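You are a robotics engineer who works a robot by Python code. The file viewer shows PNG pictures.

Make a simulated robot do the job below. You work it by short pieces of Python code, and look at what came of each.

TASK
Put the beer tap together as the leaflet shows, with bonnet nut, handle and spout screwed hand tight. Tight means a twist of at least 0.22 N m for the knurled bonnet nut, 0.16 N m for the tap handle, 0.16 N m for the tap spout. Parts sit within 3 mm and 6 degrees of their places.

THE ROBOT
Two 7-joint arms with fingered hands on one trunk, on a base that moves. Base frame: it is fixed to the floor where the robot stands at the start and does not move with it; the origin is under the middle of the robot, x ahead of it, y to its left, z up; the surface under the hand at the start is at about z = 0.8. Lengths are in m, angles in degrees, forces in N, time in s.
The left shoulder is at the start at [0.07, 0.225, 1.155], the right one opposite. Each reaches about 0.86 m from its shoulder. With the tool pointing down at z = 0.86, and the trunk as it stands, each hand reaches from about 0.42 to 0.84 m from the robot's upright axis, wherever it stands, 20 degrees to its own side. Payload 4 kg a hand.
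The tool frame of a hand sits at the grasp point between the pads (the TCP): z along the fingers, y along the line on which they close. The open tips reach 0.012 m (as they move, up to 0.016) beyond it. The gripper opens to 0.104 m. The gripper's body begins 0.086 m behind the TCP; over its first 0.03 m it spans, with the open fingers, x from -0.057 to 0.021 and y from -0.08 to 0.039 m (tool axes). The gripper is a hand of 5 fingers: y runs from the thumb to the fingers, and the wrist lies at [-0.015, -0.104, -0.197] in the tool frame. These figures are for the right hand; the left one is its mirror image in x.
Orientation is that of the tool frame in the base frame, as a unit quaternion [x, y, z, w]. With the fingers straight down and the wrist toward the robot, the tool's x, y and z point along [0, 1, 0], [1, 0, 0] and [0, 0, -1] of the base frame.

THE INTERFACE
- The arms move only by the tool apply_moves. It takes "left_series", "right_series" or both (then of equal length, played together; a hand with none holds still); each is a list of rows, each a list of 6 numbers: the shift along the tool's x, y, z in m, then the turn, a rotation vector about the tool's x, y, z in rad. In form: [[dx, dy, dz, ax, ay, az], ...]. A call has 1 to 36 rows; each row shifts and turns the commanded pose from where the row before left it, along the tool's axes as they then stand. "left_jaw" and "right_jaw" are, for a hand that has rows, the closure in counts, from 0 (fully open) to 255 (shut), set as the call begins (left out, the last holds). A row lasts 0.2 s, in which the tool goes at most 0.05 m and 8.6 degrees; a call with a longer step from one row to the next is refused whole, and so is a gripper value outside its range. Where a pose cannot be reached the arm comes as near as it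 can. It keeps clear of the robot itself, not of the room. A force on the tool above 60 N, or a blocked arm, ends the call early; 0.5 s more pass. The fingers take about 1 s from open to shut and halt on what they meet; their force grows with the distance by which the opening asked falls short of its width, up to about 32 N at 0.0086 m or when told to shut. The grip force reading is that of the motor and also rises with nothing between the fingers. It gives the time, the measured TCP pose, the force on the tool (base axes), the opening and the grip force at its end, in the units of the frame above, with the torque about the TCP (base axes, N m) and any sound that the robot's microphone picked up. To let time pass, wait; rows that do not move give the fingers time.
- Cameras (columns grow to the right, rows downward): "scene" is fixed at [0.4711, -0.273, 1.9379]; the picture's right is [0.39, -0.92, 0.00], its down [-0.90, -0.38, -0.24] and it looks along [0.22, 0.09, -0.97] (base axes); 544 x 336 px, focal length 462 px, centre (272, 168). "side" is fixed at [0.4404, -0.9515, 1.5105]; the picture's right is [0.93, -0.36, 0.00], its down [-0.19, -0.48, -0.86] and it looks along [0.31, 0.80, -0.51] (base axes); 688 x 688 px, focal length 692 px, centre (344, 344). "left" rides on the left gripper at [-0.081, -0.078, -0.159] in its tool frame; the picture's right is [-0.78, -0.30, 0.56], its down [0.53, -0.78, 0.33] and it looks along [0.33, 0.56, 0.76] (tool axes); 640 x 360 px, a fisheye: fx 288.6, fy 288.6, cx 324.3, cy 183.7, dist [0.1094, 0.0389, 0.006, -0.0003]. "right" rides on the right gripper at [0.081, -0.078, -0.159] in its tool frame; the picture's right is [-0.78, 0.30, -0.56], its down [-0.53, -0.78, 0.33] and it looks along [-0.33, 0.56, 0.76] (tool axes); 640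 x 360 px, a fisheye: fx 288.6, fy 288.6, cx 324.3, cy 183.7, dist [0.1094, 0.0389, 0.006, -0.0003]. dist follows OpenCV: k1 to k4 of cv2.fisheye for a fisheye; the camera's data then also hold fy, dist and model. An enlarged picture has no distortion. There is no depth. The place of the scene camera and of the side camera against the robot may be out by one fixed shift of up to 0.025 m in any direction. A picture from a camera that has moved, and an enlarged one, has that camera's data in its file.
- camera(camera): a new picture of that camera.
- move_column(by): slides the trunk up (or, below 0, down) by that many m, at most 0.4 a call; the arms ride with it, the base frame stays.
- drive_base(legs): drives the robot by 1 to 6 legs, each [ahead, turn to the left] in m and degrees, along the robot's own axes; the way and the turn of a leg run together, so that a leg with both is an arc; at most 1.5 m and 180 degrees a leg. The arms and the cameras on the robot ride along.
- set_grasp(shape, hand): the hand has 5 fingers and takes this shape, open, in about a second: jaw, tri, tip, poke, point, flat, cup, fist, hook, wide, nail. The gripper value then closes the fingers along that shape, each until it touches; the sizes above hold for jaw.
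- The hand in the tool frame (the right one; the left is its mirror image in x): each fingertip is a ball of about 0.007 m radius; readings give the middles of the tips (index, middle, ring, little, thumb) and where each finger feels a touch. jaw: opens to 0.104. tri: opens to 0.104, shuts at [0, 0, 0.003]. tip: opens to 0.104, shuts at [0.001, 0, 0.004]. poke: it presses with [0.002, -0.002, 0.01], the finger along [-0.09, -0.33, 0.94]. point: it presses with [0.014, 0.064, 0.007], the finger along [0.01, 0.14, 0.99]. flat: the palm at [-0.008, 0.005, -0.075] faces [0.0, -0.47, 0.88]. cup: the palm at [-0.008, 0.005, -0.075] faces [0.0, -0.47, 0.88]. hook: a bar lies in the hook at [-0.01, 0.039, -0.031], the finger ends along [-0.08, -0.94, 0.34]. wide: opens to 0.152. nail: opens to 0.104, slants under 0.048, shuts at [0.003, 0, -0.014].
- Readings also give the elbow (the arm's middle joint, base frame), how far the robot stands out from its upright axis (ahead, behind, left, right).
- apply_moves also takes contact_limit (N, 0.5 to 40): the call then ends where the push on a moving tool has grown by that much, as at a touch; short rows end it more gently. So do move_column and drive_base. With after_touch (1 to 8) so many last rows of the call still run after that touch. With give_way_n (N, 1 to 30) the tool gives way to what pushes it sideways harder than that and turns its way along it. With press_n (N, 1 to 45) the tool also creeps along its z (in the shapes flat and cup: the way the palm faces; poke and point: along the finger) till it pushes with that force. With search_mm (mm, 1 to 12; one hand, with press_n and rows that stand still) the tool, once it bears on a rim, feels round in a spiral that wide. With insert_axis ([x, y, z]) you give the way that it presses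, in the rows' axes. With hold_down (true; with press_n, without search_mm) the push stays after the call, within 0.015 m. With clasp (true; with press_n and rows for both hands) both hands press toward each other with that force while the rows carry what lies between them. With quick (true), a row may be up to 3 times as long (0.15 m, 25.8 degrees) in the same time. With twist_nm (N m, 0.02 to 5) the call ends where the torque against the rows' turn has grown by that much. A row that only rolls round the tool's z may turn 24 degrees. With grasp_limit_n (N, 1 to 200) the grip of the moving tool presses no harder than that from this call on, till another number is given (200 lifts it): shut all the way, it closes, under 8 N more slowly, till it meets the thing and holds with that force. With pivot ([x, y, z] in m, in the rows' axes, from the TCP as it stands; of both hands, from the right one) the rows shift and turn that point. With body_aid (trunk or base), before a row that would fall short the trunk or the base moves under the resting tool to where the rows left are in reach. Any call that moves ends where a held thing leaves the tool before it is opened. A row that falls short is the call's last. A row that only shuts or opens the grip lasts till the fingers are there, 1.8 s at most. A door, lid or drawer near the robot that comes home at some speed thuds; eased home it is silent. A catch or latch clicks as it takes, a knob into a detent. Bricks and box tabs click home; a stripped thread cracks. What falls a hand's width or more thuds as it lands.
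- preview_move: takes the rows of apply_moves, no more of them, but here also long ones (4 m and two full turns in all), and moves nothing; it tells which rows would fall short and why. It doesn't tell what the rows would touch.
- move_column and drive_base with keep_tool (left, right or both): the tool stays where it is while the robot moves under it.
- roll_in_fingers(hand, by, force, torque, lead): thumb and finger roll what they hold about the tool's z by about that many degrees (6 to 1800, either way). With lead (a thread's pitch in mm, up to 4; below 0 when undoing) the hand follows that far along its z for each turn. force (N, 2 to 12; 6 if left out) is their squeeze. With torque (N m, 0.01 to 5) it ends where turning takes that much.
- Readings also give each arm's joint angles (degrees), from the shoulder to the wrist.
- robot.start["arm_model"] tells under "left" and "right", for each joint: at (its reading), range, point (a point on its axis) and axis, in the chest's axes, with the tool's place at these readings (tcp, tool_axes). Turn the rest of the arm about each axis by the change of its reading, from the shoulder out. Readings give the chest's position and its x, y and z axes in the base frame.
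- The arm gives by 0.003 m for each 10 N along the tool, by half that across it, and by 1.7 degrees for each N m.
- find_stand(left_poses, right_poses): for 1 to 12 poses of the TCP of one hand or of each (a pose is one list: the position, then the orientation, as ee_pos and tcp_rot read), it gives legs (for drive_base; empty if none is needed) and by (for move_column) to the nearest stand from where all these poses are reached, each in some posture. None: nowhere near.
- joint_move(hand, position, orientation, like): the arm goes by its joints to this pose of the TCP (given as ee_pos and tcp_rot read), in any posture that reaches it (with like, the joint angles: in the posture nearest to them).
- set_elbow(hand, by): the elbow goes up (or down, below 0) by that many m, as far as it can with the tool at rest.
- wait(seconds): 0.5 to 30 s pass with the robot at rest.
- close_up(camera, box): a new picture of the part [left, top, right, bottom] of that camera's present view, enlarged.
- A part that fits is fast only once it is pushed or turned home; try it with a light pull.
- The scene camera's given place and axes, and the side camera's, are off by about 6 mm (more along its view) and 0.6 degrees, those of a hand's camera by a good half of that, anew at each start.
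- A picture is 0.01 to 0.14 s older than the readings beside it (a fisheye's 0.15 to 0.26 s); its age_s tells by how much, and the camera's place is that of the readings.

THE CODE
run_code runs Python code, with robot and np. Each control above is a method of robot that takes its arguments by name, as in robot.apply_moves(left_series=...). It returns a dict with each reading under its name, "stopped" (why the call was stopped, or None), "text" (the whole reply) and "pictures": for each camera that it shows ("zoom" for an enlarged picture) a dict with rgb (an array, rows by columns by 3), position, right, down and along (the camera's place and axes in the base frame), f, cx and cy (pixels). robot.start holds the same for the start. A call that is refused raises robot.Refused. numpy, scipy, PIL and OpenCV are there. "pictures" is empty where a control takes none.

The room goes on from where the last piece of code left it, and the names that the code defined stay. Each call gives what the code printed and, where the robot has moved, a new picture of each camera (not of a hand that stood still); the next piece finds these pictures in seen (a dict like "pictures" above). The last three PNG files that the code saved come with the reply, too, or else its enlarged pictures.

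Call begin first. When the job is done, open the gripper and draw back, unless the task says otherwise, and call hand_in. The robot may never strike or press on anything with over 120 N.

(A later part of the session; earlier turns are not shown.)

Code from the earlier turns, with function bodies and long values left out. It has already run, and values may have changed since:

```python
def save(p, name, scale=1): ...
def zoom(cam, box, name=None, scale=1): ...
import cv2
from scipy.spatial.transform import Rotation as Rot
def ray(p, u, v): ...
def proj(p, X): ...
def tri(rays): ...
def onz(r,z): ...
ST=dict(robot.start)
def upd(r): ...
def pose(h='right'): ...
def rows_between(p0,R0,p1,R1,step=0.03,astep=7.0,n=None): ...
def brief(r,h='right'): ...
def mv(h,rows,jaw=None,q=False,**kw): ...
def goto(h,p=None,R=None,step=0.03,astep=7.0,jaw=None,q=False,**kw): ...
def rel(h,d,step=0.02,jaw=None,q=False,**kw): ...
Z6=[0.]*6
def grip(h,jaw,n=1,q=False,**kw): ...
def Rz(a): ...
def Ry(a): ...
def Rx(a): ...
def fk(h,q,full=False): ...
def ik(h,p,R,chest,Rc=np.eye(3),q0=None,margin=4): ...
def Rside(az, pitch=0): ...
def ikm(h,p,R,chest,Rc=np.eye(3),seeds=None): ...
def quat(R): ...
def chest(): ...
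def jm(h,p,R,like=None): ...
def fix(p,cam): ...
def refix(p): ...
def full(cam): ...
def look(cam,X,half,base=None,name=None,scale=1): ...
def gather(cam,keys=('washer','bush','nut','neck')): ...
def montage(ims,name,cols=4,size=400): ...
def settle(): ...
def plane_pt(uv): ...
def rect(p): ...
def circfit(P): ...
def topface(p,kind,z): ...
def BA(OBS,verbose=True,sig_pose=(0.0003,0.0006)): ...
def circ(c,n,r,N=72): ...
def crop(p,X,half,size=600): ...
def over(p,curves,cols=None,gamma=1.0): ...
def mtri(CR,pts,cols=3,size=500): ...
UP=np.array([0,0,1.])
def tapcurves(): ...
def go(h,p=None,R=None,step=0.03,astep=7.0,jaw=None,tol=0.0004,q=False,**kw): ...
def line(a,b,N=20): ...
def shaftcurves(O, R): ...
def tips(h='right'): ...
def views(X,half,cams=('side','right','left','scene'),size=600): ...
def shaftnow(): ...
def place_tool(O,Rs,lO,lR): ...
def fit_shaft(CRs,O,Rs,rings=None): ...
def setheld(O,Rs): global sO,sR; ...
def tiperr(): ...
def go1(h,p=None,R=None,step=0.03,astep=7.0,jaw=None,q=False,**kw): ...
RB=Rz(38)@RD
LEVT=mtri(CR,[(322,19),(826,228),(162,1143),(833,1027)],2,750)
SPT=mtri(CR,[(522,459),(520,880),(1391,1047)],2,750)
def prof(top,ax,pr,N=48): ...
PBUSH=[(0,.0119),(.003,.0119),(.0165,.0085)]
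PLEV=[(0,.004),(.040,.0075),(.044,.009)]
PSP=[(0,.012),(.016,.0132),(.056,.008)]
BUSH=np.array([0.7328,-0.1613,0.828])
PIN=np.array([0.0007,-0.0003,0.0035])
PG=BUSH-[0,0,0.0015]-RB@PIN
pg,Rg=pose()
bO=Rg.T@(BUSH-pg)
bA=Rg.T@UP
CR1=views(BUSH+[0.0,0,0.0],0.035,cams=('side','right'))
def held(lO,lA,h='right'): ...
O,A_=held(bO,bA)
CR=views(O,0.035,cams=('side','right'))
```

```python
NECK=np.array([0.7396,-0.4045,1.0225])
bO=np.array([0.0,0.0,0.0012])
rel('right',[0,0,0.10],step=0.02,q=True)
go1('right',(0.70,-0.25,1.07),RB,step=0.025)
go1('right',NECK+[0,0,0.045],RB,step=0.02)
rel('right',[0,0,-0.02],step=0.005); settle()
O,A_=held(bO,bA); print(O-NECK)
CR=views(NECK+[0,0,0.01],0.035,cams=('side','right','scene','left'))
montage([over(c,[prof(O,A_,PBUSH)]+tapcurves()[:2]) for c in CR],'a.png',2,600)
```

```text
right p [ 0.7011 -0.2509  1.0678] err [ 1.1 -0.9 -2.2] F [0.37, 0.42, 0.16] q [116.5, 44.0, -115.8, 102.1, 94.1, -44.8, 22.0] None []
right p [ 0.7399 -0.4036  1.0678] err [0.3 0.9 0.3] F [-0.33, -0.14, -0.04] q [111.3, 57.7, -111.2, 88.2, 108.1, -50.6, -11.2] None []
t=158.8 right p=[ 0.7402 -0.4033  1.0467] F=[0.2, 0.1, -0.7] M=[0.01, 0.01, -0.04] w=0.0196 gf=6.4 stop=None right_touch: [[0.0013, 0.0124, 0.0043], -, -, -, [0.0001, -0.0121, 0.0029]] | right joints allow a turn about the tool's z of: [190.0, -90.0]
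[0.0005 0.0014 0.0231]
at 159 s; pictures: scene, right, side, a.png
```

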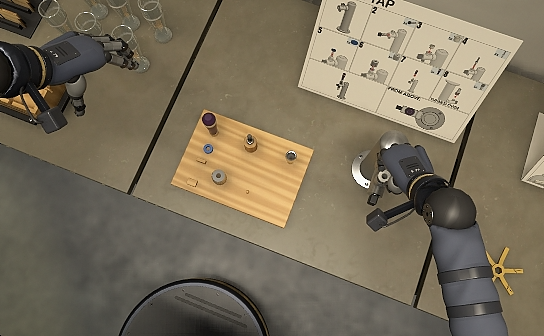

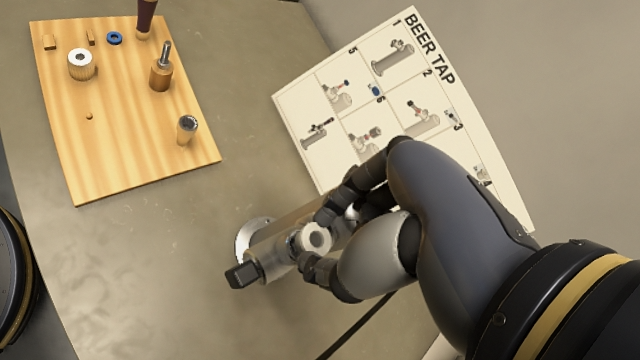

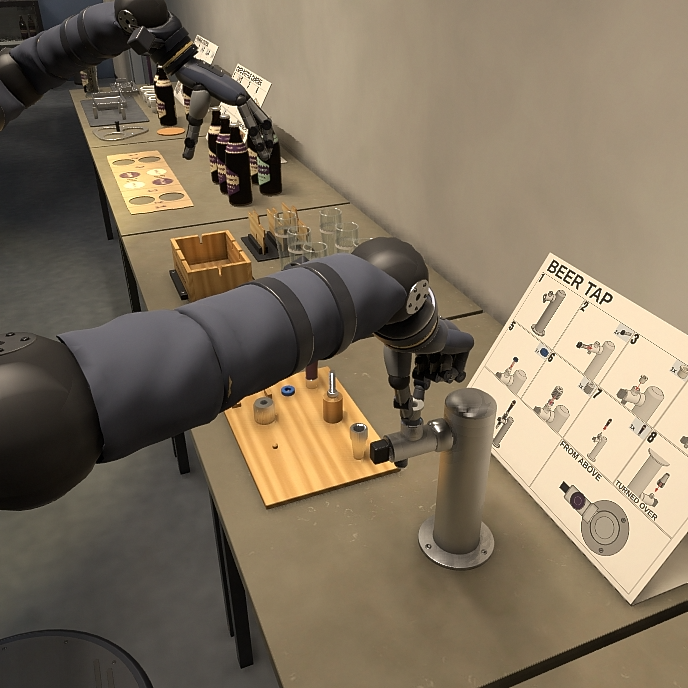

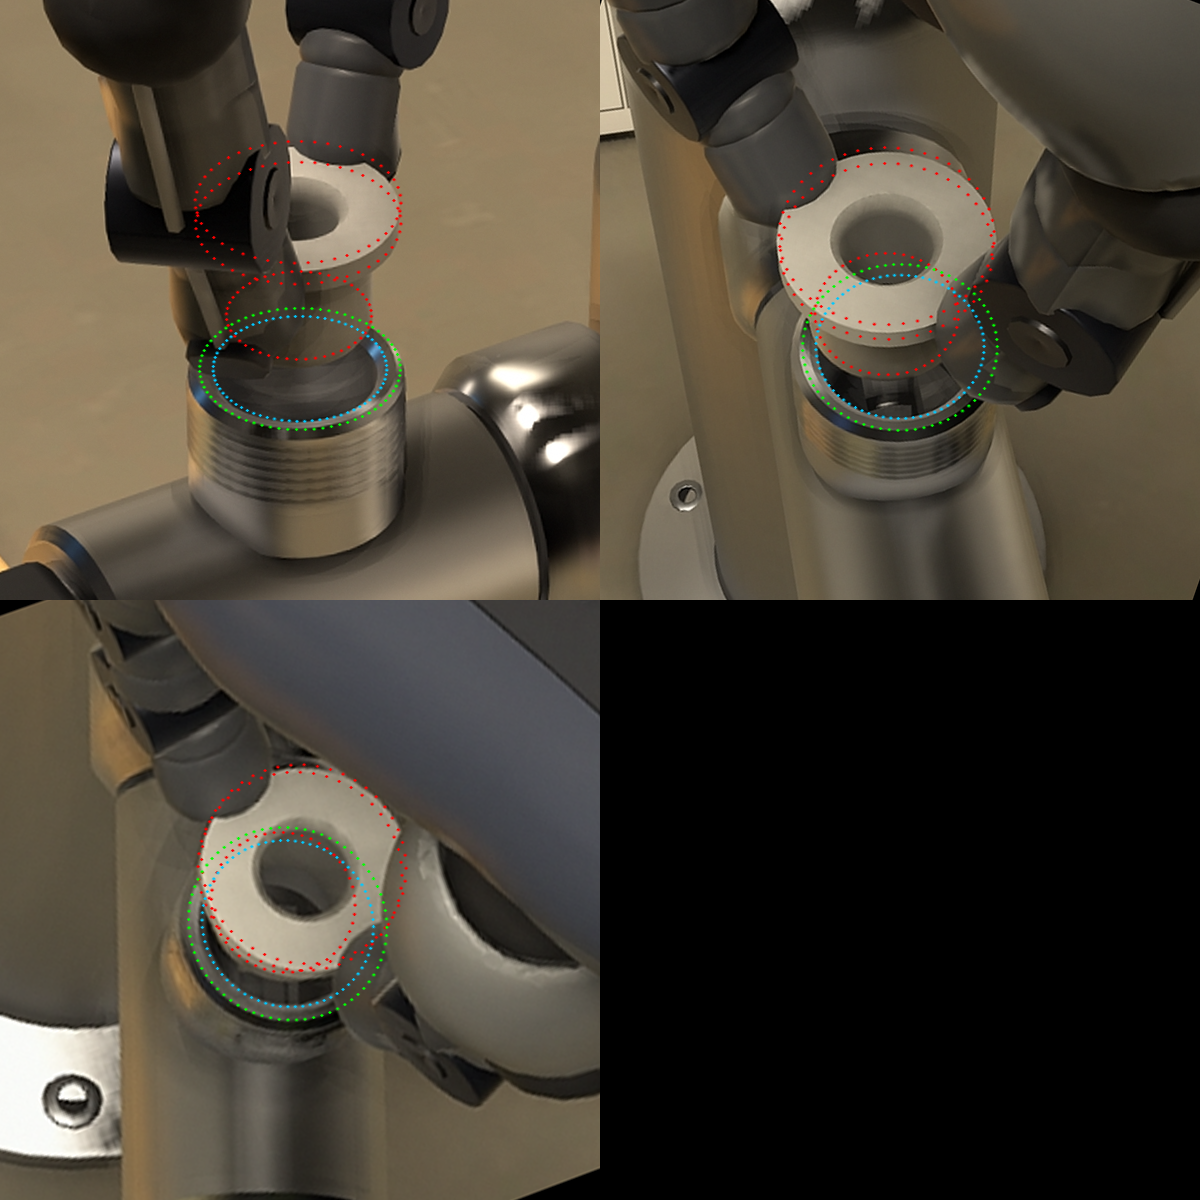

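```python
X0=NECK+[0,0,0.01]
def snap(): return views(X0,0.035,cams=('side','scene'))
def track(c0,c1,uv,hw=45,sw=70):
    u,v=[int(x) for x in uv]; g0=np.asarray(c0['rgb'])[...,2].astype(np.float32); g1=np.asarray(c1['rgb'])[...,2].astype(np.float32)
    m=cv2.matchTemplate(g1[v-hw-sw:v+hw+sw+1,u-hw-sw:u+hw+sw+1],g0[v-hw:v+hw+1,u-hw:u+hw+1],cv2.TM_CCOEFF_NORMED); _,mx,_,(x,y)=cv2.minMaxLoc(m)
    return np.array([uv[0]+x-sw,uv[1]+y-sw],float)
C0=snap(); U0=[(299,205),(303,270)]
T0=tri([ray(c,*u) for c,u in zip(C0,U0)])[0]; print('bush',(T0-NECK)*1000); p0=pose()[0]; cum=np.zeros(3)
def step(d,n=1):
    R=pose()[1]; return mv('right',[list(R.T@np.array(d)/n)+[0,0,0]]*n,q=True)
for d in [(0,-.001,0),(0,-.001,0),(0,-.001,0),(.002,0,0),(0,.001,0),(-.001,0,0),(-.001,0,0),(0,0,.003),(0,.0007,-.003)]:
    step(d); settle(); cum+=d; C1=snap()
    T1=tri([ray(c1,*track(c0,c1,u)) for c0,c1,u in zip(C0,C1,U0)])[0]
    print('cmd',(cum*1000).round(1),'cam',((T1-T0)*1000).round(1),'read',((pose()[0]-p0)*1000).round(1))
print('bush',(T1-NECK)*1000)
```

```text
bush [ 0.2544  1.3613 22.5619]
cmd [ 0. -1.  0.] cam [-1.2 -0.1  0.1] read [-1.9 -2.1 -0.5]
cmd [ 0. -2.  0.] cam [-1.4 -1.5  0.8] read [-0.8 -2.9  1. ]
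cmd [ 0. -3.  0.] cam [-1.3 -2.7  0.2] read [-1.  -3.9  0.4]
cmd [ 2. -3.  0.] cam [ 0.9 -2.1  0.2] read [ 1.6 -2.9  0.8]
cmd [ 2. -2.  0.] cam [ 1.7 -0.8 -0.1] read [ 0.6 -0.4 -0.1]
cmd [ 1. -2.  0.] cam [ 0.6 -1.4 -0.5] read [ 1.1 -1.1  0. ]
cmd [ 0. -2.  0.] cam [-0.2 -1.1  0.3] read [-0.6 -1.1  0.2]
cmd [ 0. -2.  3.] cam [-1.  -1.6  3.1] read [-1.  -2.   3.5]
cmd [ 0.  -1.3  0. ] cam [-0.2 -0.2 -0.1] read [ 0.3 -1.4  1.1]
bush [ 0.038   1.1845 22.4413]
at 168 s; pictures: scene, side, 417_zoom.png, 421_zoom.png, 423_zoom.png
```

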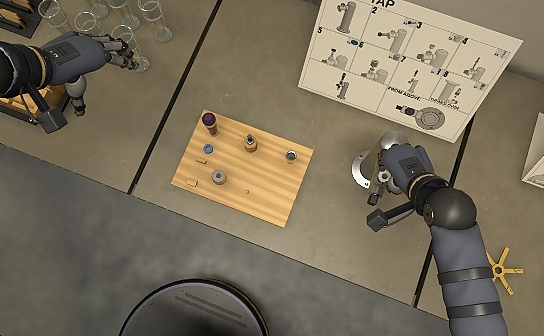

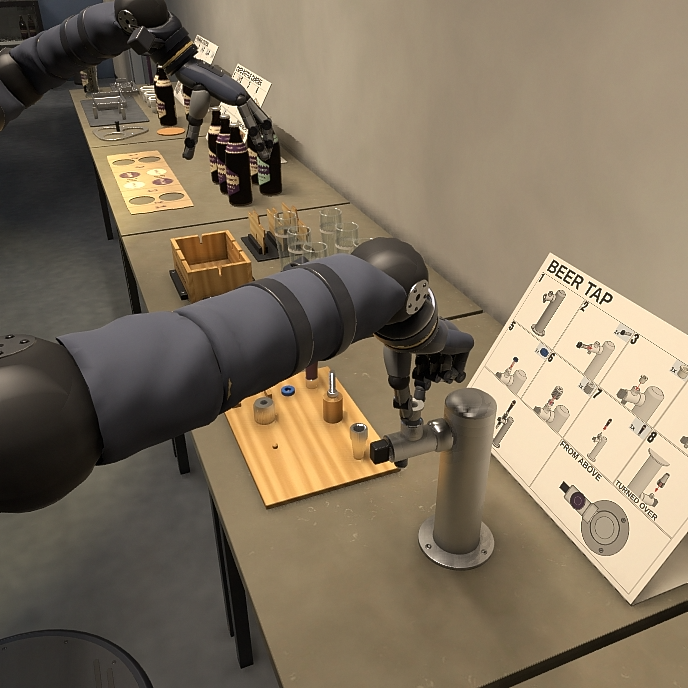

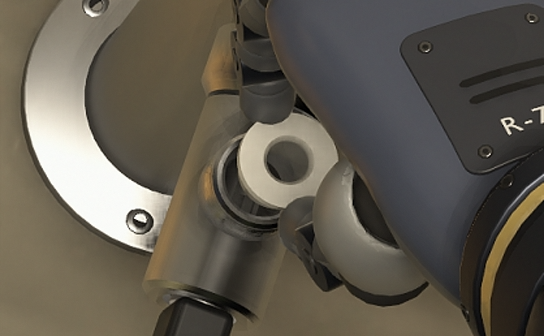

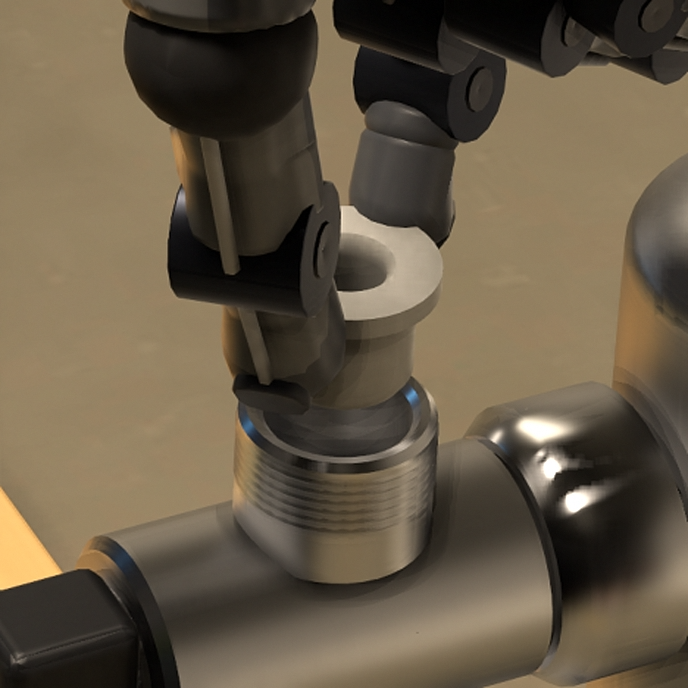

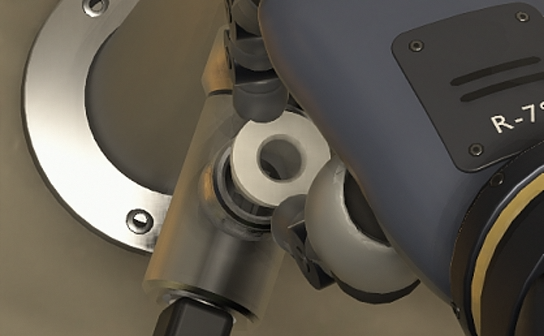

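```python
CMD={}
def sync(h):
    p,R=pose(h); CMD[h]=[p,R,1.0]
def fuse(h):
    p,R=pose(h); c=CMD[h]
    f=np.linalg.norm(ST[h+'_contact_force'])
    if np.linalg.norm(p-c[0])>0.0045: sync(h); return
    if f>3: return
    K=c[2]/(c[2]+1.0); c[0]=c[0]+K*(p-c[0]); c[1]=c[1]@Rot.from_rotvec(K*Rot.from_matrix(c[1].T@R).as_rotvec()).as_matrix(); c[2]=(1-K)*c[2]+0.02
SPECIAL=('press_n','give_way_n','search_mm','pivot','after_touch')
def mv(h,rows,jaw=None,q=False,**kw):
    a={h+'_series':[[float(x) for x in r_] for r_ in rows]}
    if jaw is not None: a[h+'_jaw']=int(round(jaw))
    r=upd(robot.apply_moves(**a,**kw))
    if r['stopped'] or any(k in kw for k in SPECIAL) or 'out of reach' in r['text']: sync(h)
    else:
        c=CMD[h]
        for w in rows: c[0]=c[0]+c[1]@np.array(w[:3]); c[1]=c[1]@Rot.from_rotvec(w[3:]).as_matrix()
        if np.abs(np.array(rows)).sum()>0: fuse(h)
    if not q: brief(r,h)
    return r
def goto(h,p=None,R=None,step=0.03,astep=7.0,jaw=None,q=False,**kw):
    p0,R0=CMD[h][:2]
    p1=p0 if p is None else np.array(p,float); R1=R0 if R is None else R
    rows=rows_between(p0,R0,p1,R1,step,astep)
    for i in range(0,len(rows),36):
        r=mv(h,rows[i:i+36],jaw=jaw,q=q,**kw)
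        if r['stopped']: break
    return r
def rel(h,d,step=0.02,jaw=None,q=False,**kw): return goto(h,CMD[h][0]+np.array(d,float),None,step=step,jaw=jaw,q=q,**kw)
def jm(h,p,R,like=None):
    kw={} if like is None else {'like':[float(x) for x in like]}
    r=upd(robot.joint_move(hand=h,position=[float(x) for x in p],orientation=quat(R),**kw)); brief(r,h); print(ST[h+'_joint angles']); sync(h); return r
def brief(r,h='right'):
    p,R=pose(h)
    s=f"t={r.get('clock')} {h} p={p} F={r.get(h+'_mean force',ST[h+'_contact_force'])} M={ST[h+'_moment']} w={ST[h+'_grip_width']} gf={ST[h+'_grip_force']} stop={r.get('stopped')}"
    ex=[l for l in r['text'].split('\n') if not any(l.startswith(k) for k in ['clock','left_ee','left_tcp','left_contact','left_moment','left_grip','left_shape','left_fingertips','left_joint','left_elbow','right_ee','right_tcp','right_contact','right_moment','right_grip','right_shape','right_fingertips','right_joint','right_elbow','trunk travel','robot x','stands out','chest','left_mean','right_mean','right joints allow','left joints allow'])]
    print(s, ' | '.join(ex))
sync('left');sync('right')
step((0.0003,-0.0008,0)); sync('right')
r=rel('right',[0,0,-0.0145],step=0.001,contact_limit=2); r=settle(); brief(r)
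CR=views(X0,0.035,cams=('side','right','scene')); montage([over(c,[prof(NECK+[0,0,0.0081],UP,PBUSH[:2])]) for c in CR],'a.png',2,600)
```

```text
t=171.3 right p=[ 0.7405 -0.4052  1.0392] F=[0.2, 0.5, -0.6] M=[0.0, -0.01, 0.02] w=0.0199 gf=6.2 stop=stopped in row 10 (right hand): the force on the tool changed by as much as was asked; the commanded pose now lies on the row's line, as far along as the tool got right_touch: [[-0.0003, 0.0112, 0.0041], -, -, -, [0.0007, -0.0115, 0.0031]] | stopped in row 10 (right hand): the force on the tool changed by as much as was asked; the commanded pose now lies on the row's line, as far along as the tool got
t=171.8 right p=[ 0.7407 -0.4052  1.0393] F=[-0.03, 0.35, 0.3] M=[-0.04, -0.02, 0.04] w=0.0199 gf=5.8 stop=None right_touch: [[-0.0014, 0.0132, 0.0036], -, -, -, [-0.0002, -0.0115, 0.0036]]
at 172 s; pictures: scene, right, side, a.png
```

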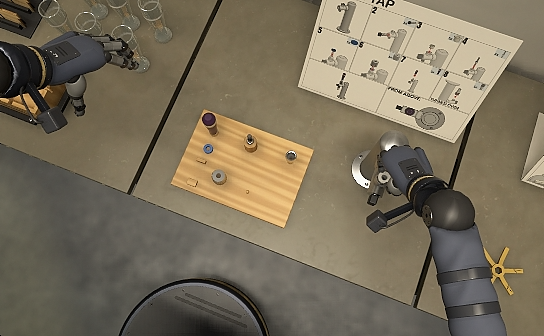

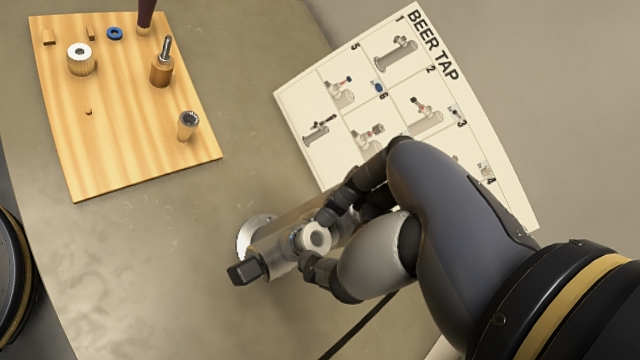

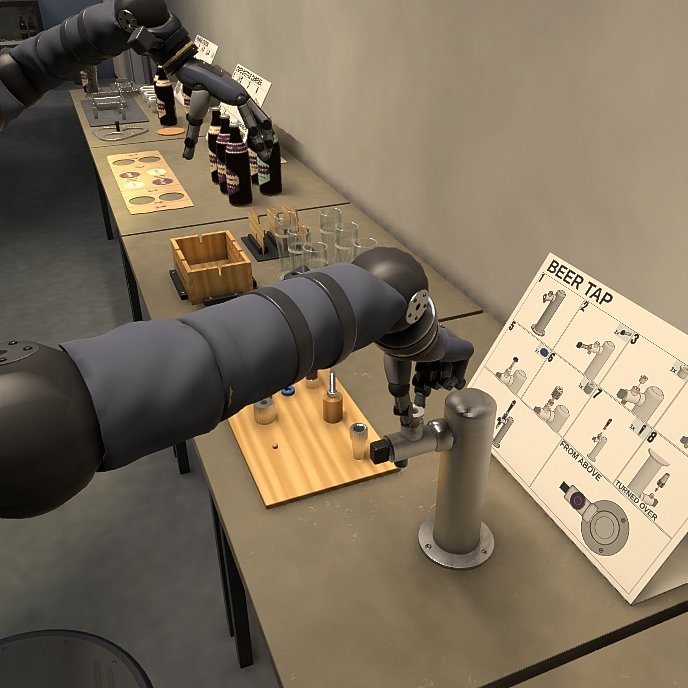

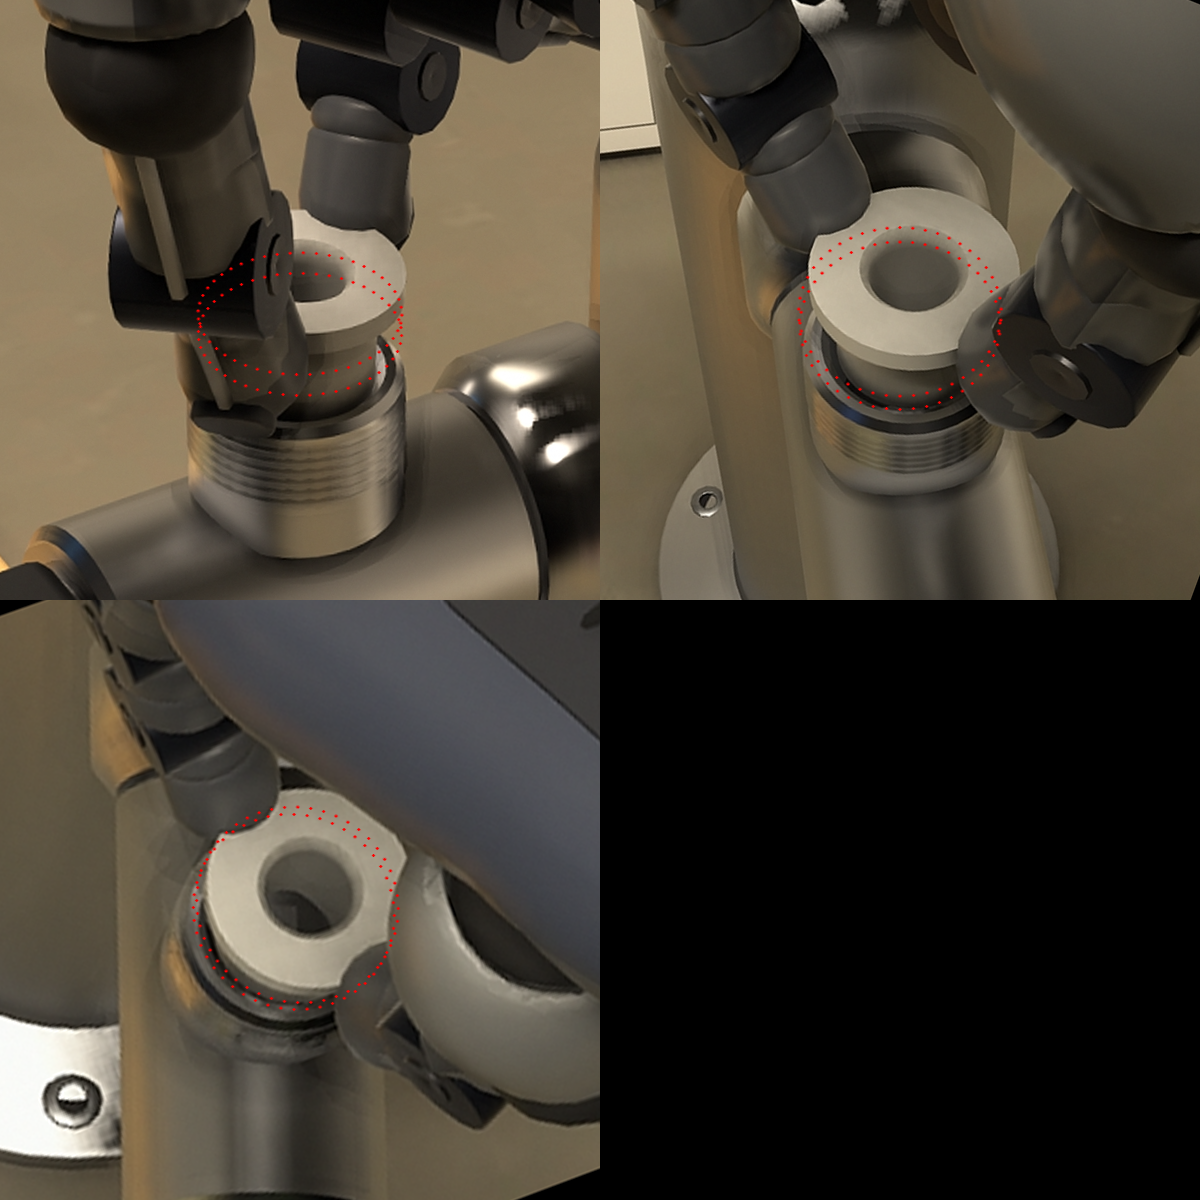

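```python
T1=tri([ray(CR[0],303,269),ray(CR[2],309,287)])[0]; e=T1-NECK; print(e*1000)
rel('right',[-e[0]*0.8-0.0002,-e[1]*0.8,0])
r=rel('right',[0,0,-0.007],step=0.0007,contact_limit=3.5); r=settle(); brief(r)
CR=views(X0,0.035,cams=('side','right','scene')); montage([over(c,[prof(NECK+[0,0,0.0081],UP,PBUSH[:2])]) for c in CR],'a.png',2,600)
```

```text
[ 0.2193 -0.3785 14.6732]
t=172.1 right p=[ 0.7407 -0.4053  1.0393] F=[0.4, -0.4, 0.4] M=[0.01, 0.01, 0.01] w=0.0199 gf=5.5 stop=None right_touch: [[0.0001, 0.0117, 0.0035], -, -, -, [-0.0003, -0.011, 0.0026]]
t=174.4 right p=[ 0.7384 -0.4052  1.0327] F=[-0.4, -0.6, 0.1] M=[0.02, 0.01, 0.01] w=0.0199 gf=6.5 stop=None right_touch: [[0.0001, 0.0116, 0.004], -, -, -, [-0.0003, -0.0112, 0.003]]
t=174.9 right p=[ 0.7384 -0.4052  1.0327] F=[-0.11, 0.13, 0.27] M=[0.01, -0.02, -0.01] w=0.0199 gf=5.7 stop=None right_touch: [[-0.0003, 0.0118, 0.0045], -, -, -, [-0.0005, -0.0115, 0.0027]]
at 175 s; pictures: scene, right, side, a.png
```

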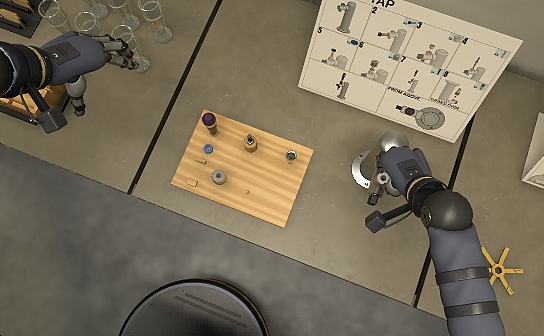

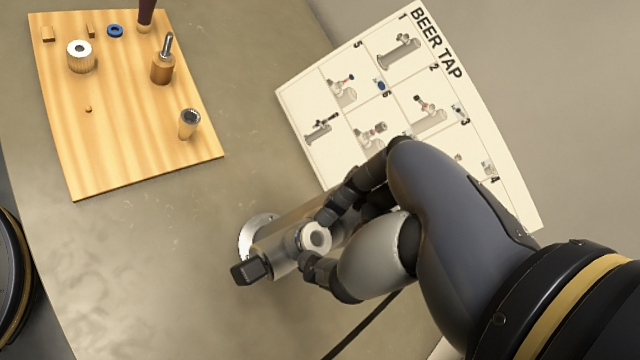

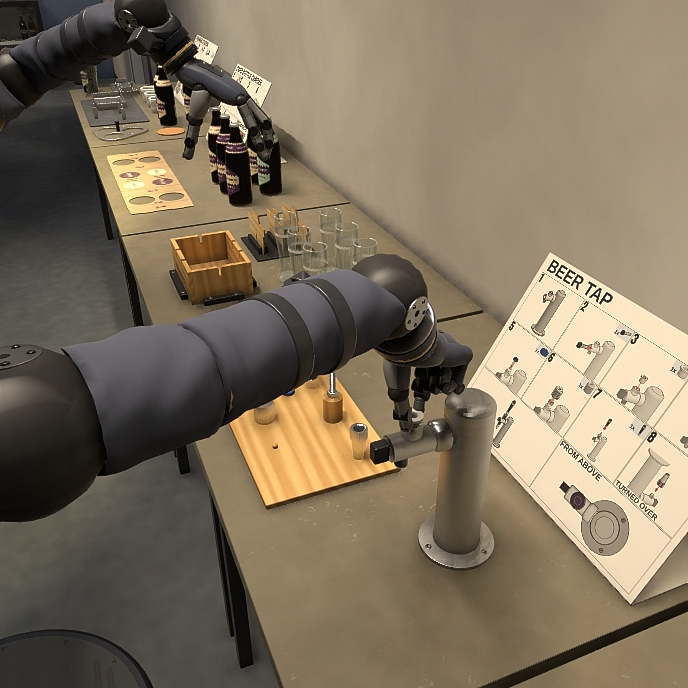

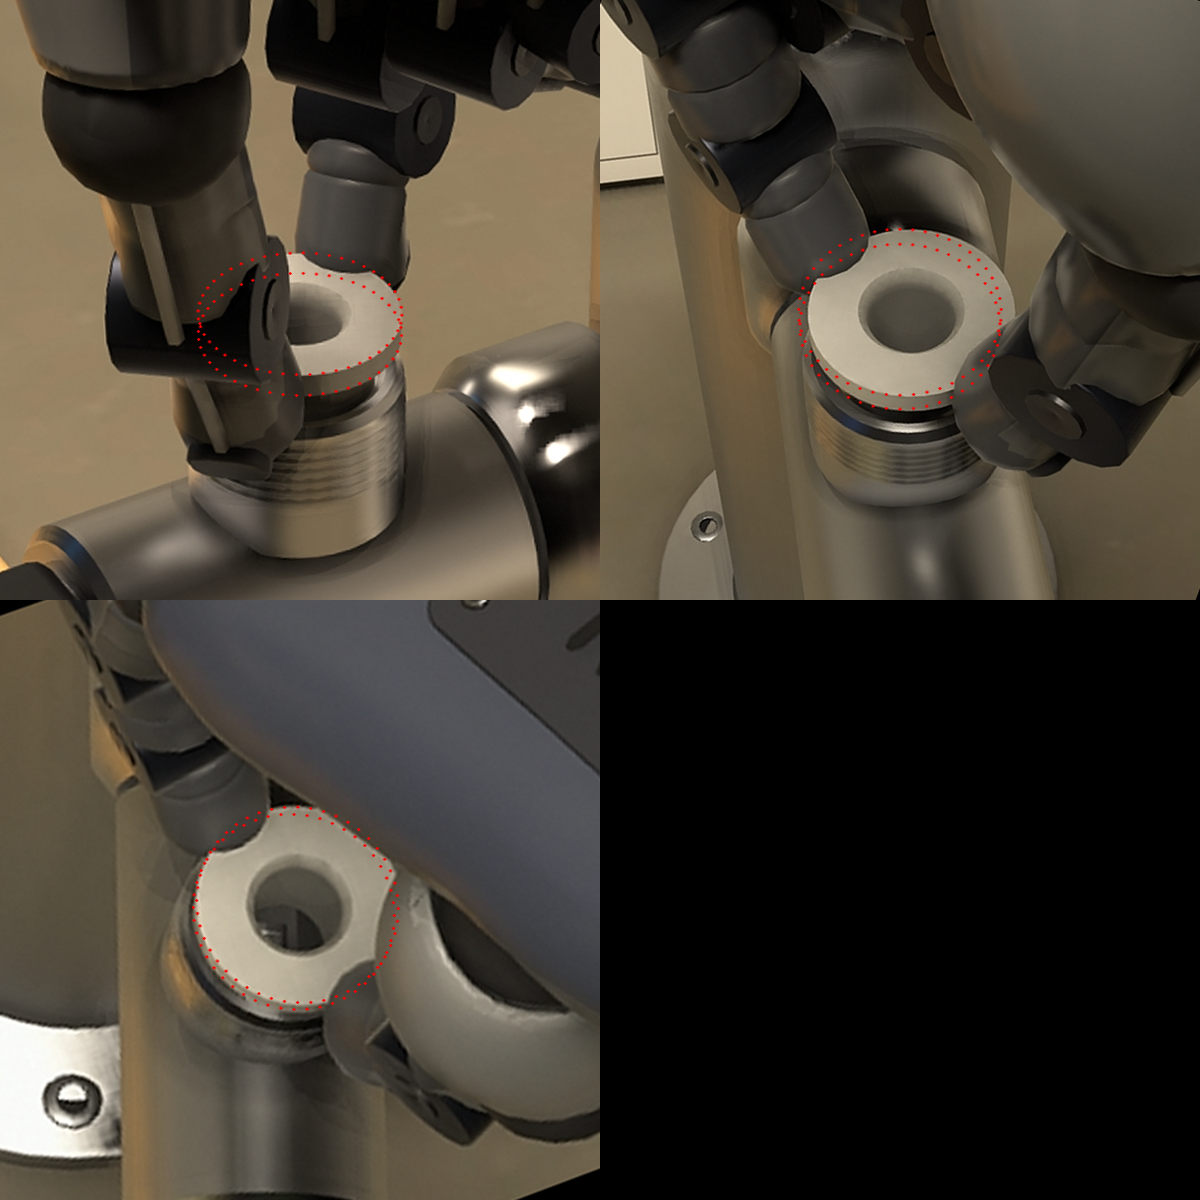

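```python
r=rel('right',[0,0,-0.004],step=0.0007,contact_limit=2.5)
r=grip('right',180,n=3)
r=rel('right',[0,0,0.05],step=0.008); settle()
CR=views(X0,0.035,cams=('side','right','scene')); montage([over(c,[prof(NECK+[0,0,0.0027],UP,PBUSH[:2])]) for c in CR],'a.png',2,600)
```

```text
t=176.6 right p=[ 0.7404 -0.4052  1.0283] F=[-0.2, 0.9, -0.4] M=[0.0, 0.01, -0.02] w=0.0199 gf=6.0 stop=None right_touch: [[-0.0001, 0.0116, 0.0033], -, -, -, [0.0003, -0.0112, 0.0032]]
t=178.5 right p=[ 0.7404 -0.4051  1.0282] F=[-0.02, -0.01, 0.01] M=[0.02, -0.01, 0.02] w=0.0292 gf=0.1 stop=None 
t=180.3 right p=[ 0.7403 -0.4052  1.08  ] F=[0.7, 0.7, -0.6] M=[0.0, 0.02, 0.05] w=0.0292 gf=0.1 stop=None
at 181 s; pictures: scene, right, side, a.png
```

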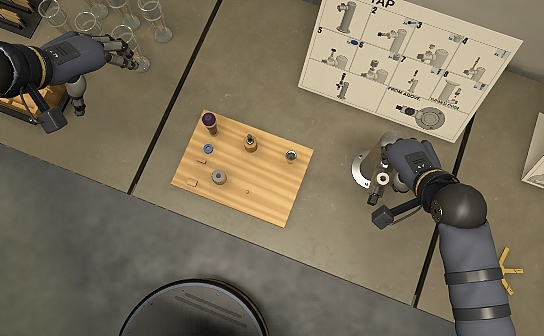

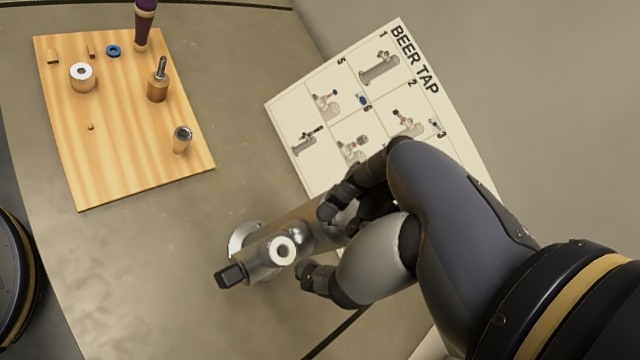

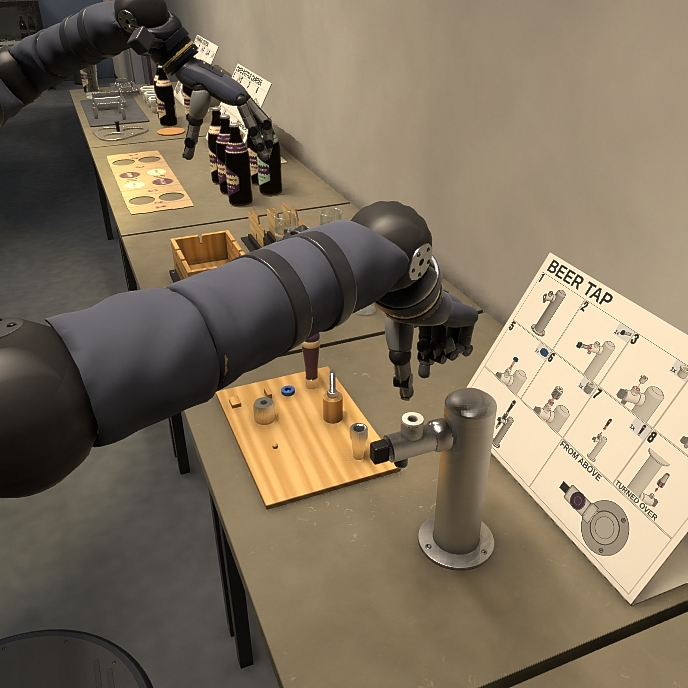

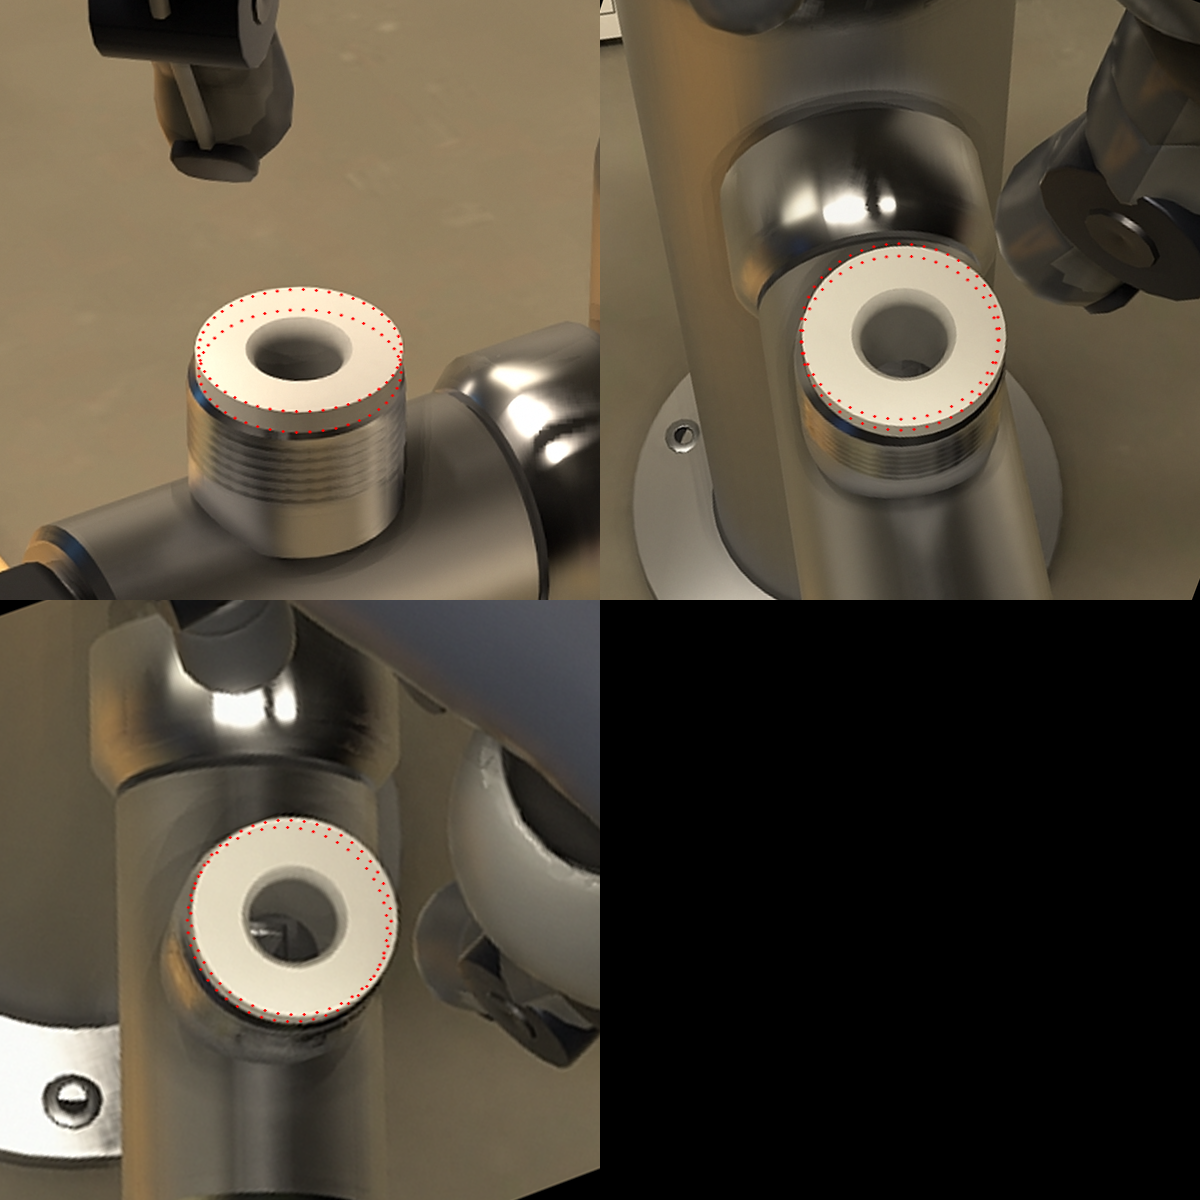

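```python
BT=tri([ray(CR[0],299,349),ray(CR[2],295,317)])[0]; print(BT)
go1('right',(0.70,-0.25,1.08),RB)
PG=LEVT-[0,0,0.011]-RB@PIN
go1('right',PG+[0,0,0.05],RB,jaw=200)
go1('right',PG,RB,step=0.008,contact_limit=3)
print(tips()[[0,4]].mean(0)-LEVT, CMD['right'][0]-PG)
CR=views(LEVT-[0,0,0.015],0.04,cams=('side','right','left')); montage([over(c,[tips()[[0,4]],prof(LEVT,UP,PLEV)]) for c in CR],'a.png',2,600)
```

```text
[ 0.7394 -0.4049  1.0257]
right p [ 0.6978 -0.2489  1.0771] err [-2.2  1.1 -2.9] F [-0.06, 0.24, -0.25] q [116.7, 44.0, -114.8, 102.5, 94.1, -45.9, 22.4] None []
right p [ 0.7526 -0.1046  0.9464] err [-0.4  0.8  1.1] F [0.1, 0.02, 0.14] q [99.1, 16.4, -117.3, 80.0, 81.0, -35.1, 37.0] None []
right p [ 0.7524 -0.1033  0.8945] err [-0.6  2.1 -0.8] F [-0.13, 0.0, -0.02] q [94.5, 14.9, -119.7, 77.5, 75.7, -31.1, 40.3] None []
[-0.      0.0018 -0.0118] [-0.0001  0.0003 -0.0002]
at 189 s; pictures: scene, right, side, a.png
```

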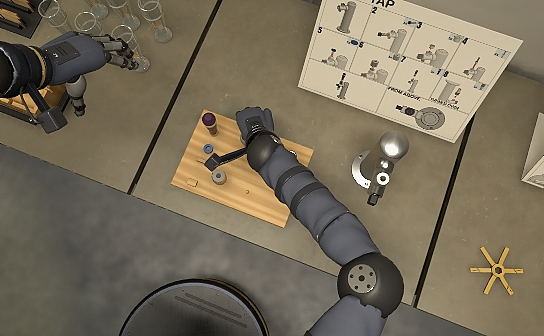

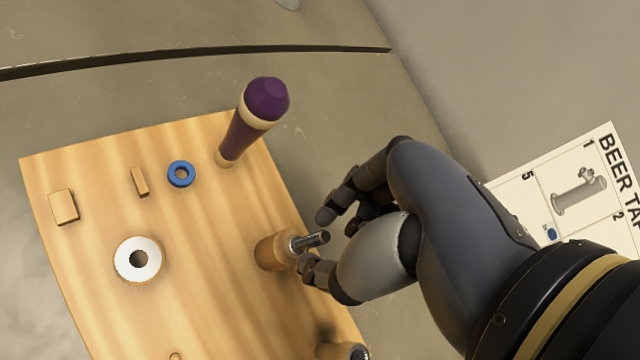

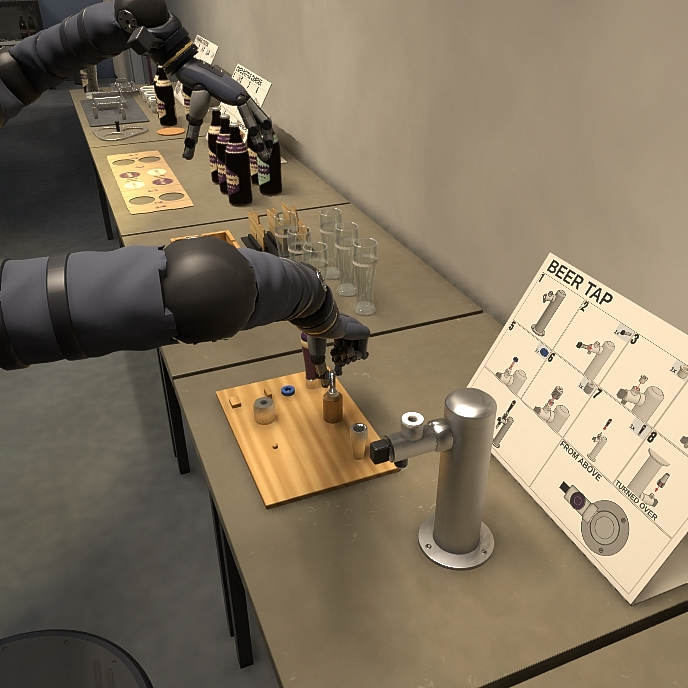

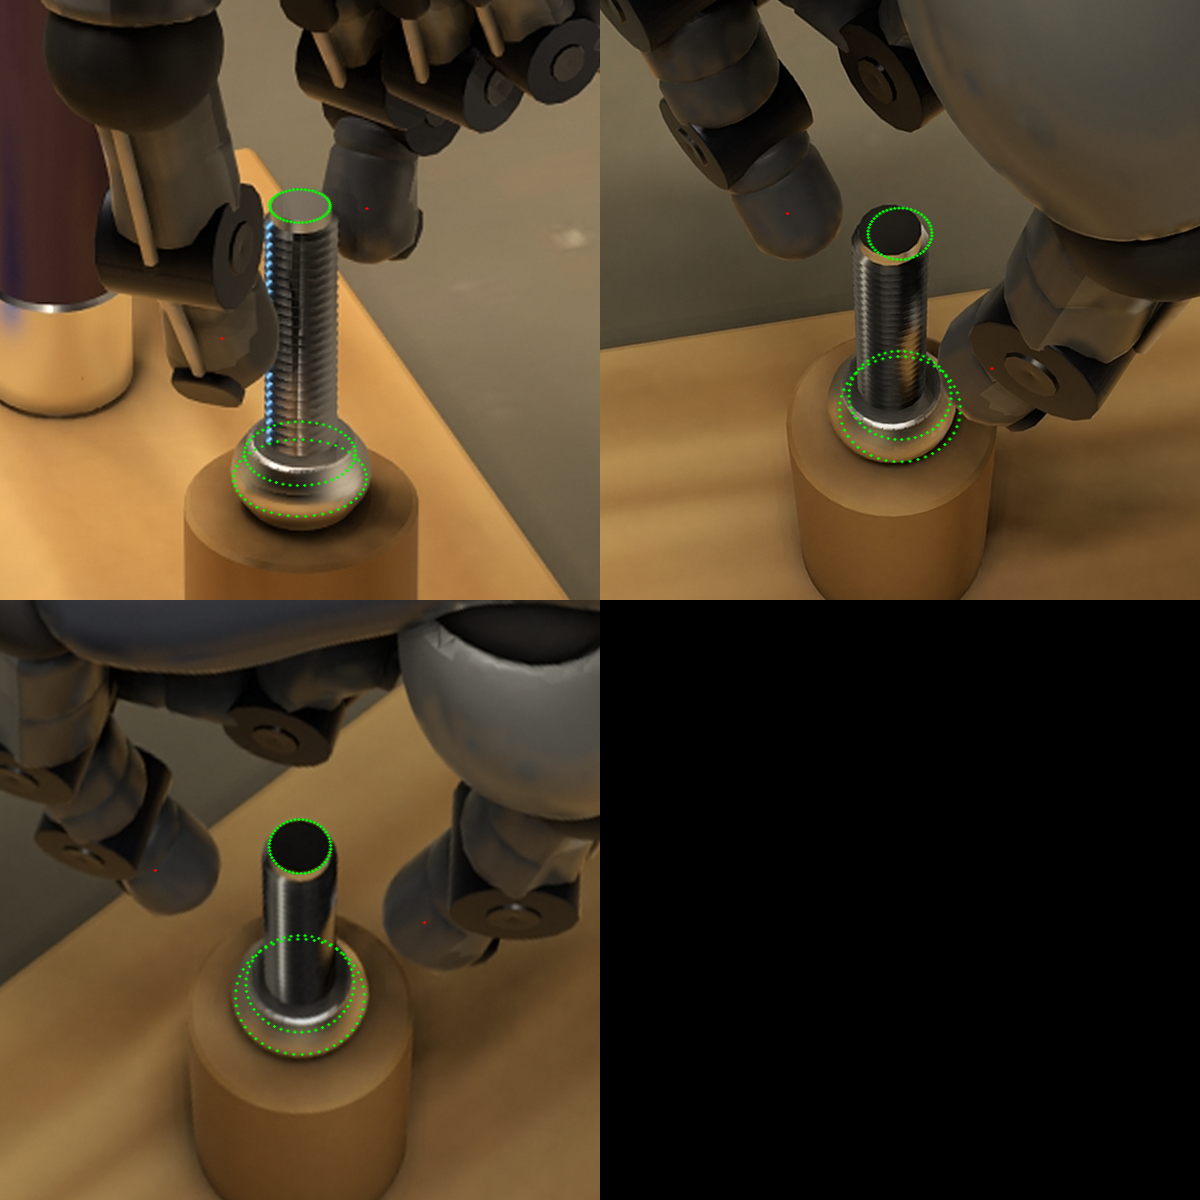

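```python
mv('right',[[-0.0009,0,0,0,0,0]]); settle()
r=grip('right',255,n=3,grasp_limit_n=12); print(ST['right_fingertips'])
CR1=views(LEVT-[0,0,0.015],0.04,cams=('side','left'))
r=rel('right',[0,0,0.06],step=0.005,contact_limit=6); r=settle(); brief(r)
CR=views(LEVT+[0,0,0.02],0.055,cams=('side','left')); montage(CR1+[over(c,[prof(LEVT+[0,0,.06],UP,PLEV)]) for c in CR],'a.png',2,600)
```

```text
t=188.9 right p=[ 0.7526 -0.1043  0.8957] F=[-0.3, -0.2, -0.1] M=[0.01, -0.02, 0.03] w=0.0208 gf=0.1 stop=None 
t=191.3 right p=[ 0.7528 -0.1041  0.8953] F=[0.13, 0.45, 0.2] M=[0.02, -0.01, -0.05] w=0.0056 gf=11.9 stop=None right_touch: [[0.0013, 0.0031, 0.0037], -, -, -, [-0.001, -0.007, 0.0018]]
[[0.0013, 0.0076, 0.0034], [-0.0073, -0.0031, -0.0554], [-0.0254, -0.0057, -0.0627], [-0.036, -0.0072, -0.0693], [0.0005, -0.0117, 0.0021]]
t=194.3 right p=[ 0.7532 -0.105   0.955 ] F=[0.8, 0.3, 0.1] M=[0.02, -0.01, 0.0] w=0.0051 gf=12.1 stop=None right_touch: [[0.0014, 0.0025, 0.004], -, -, -, [0.0006, -0.0073, 0.0015]]
t=194.8 right p=[ 0.7533 -0.1051  0.9547] F=[0.18, -0.05, -0.52] M=[-0.02, 0.01, -0.01] w=0.0051 gf=11.6 stop=None right_touch: [[0.0012, 0.0031, 0.0041], -, -, -, [-0.0001, -0.0067, 0.0021]]
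at 195 s; pictures: scene, right, side, a.png
```

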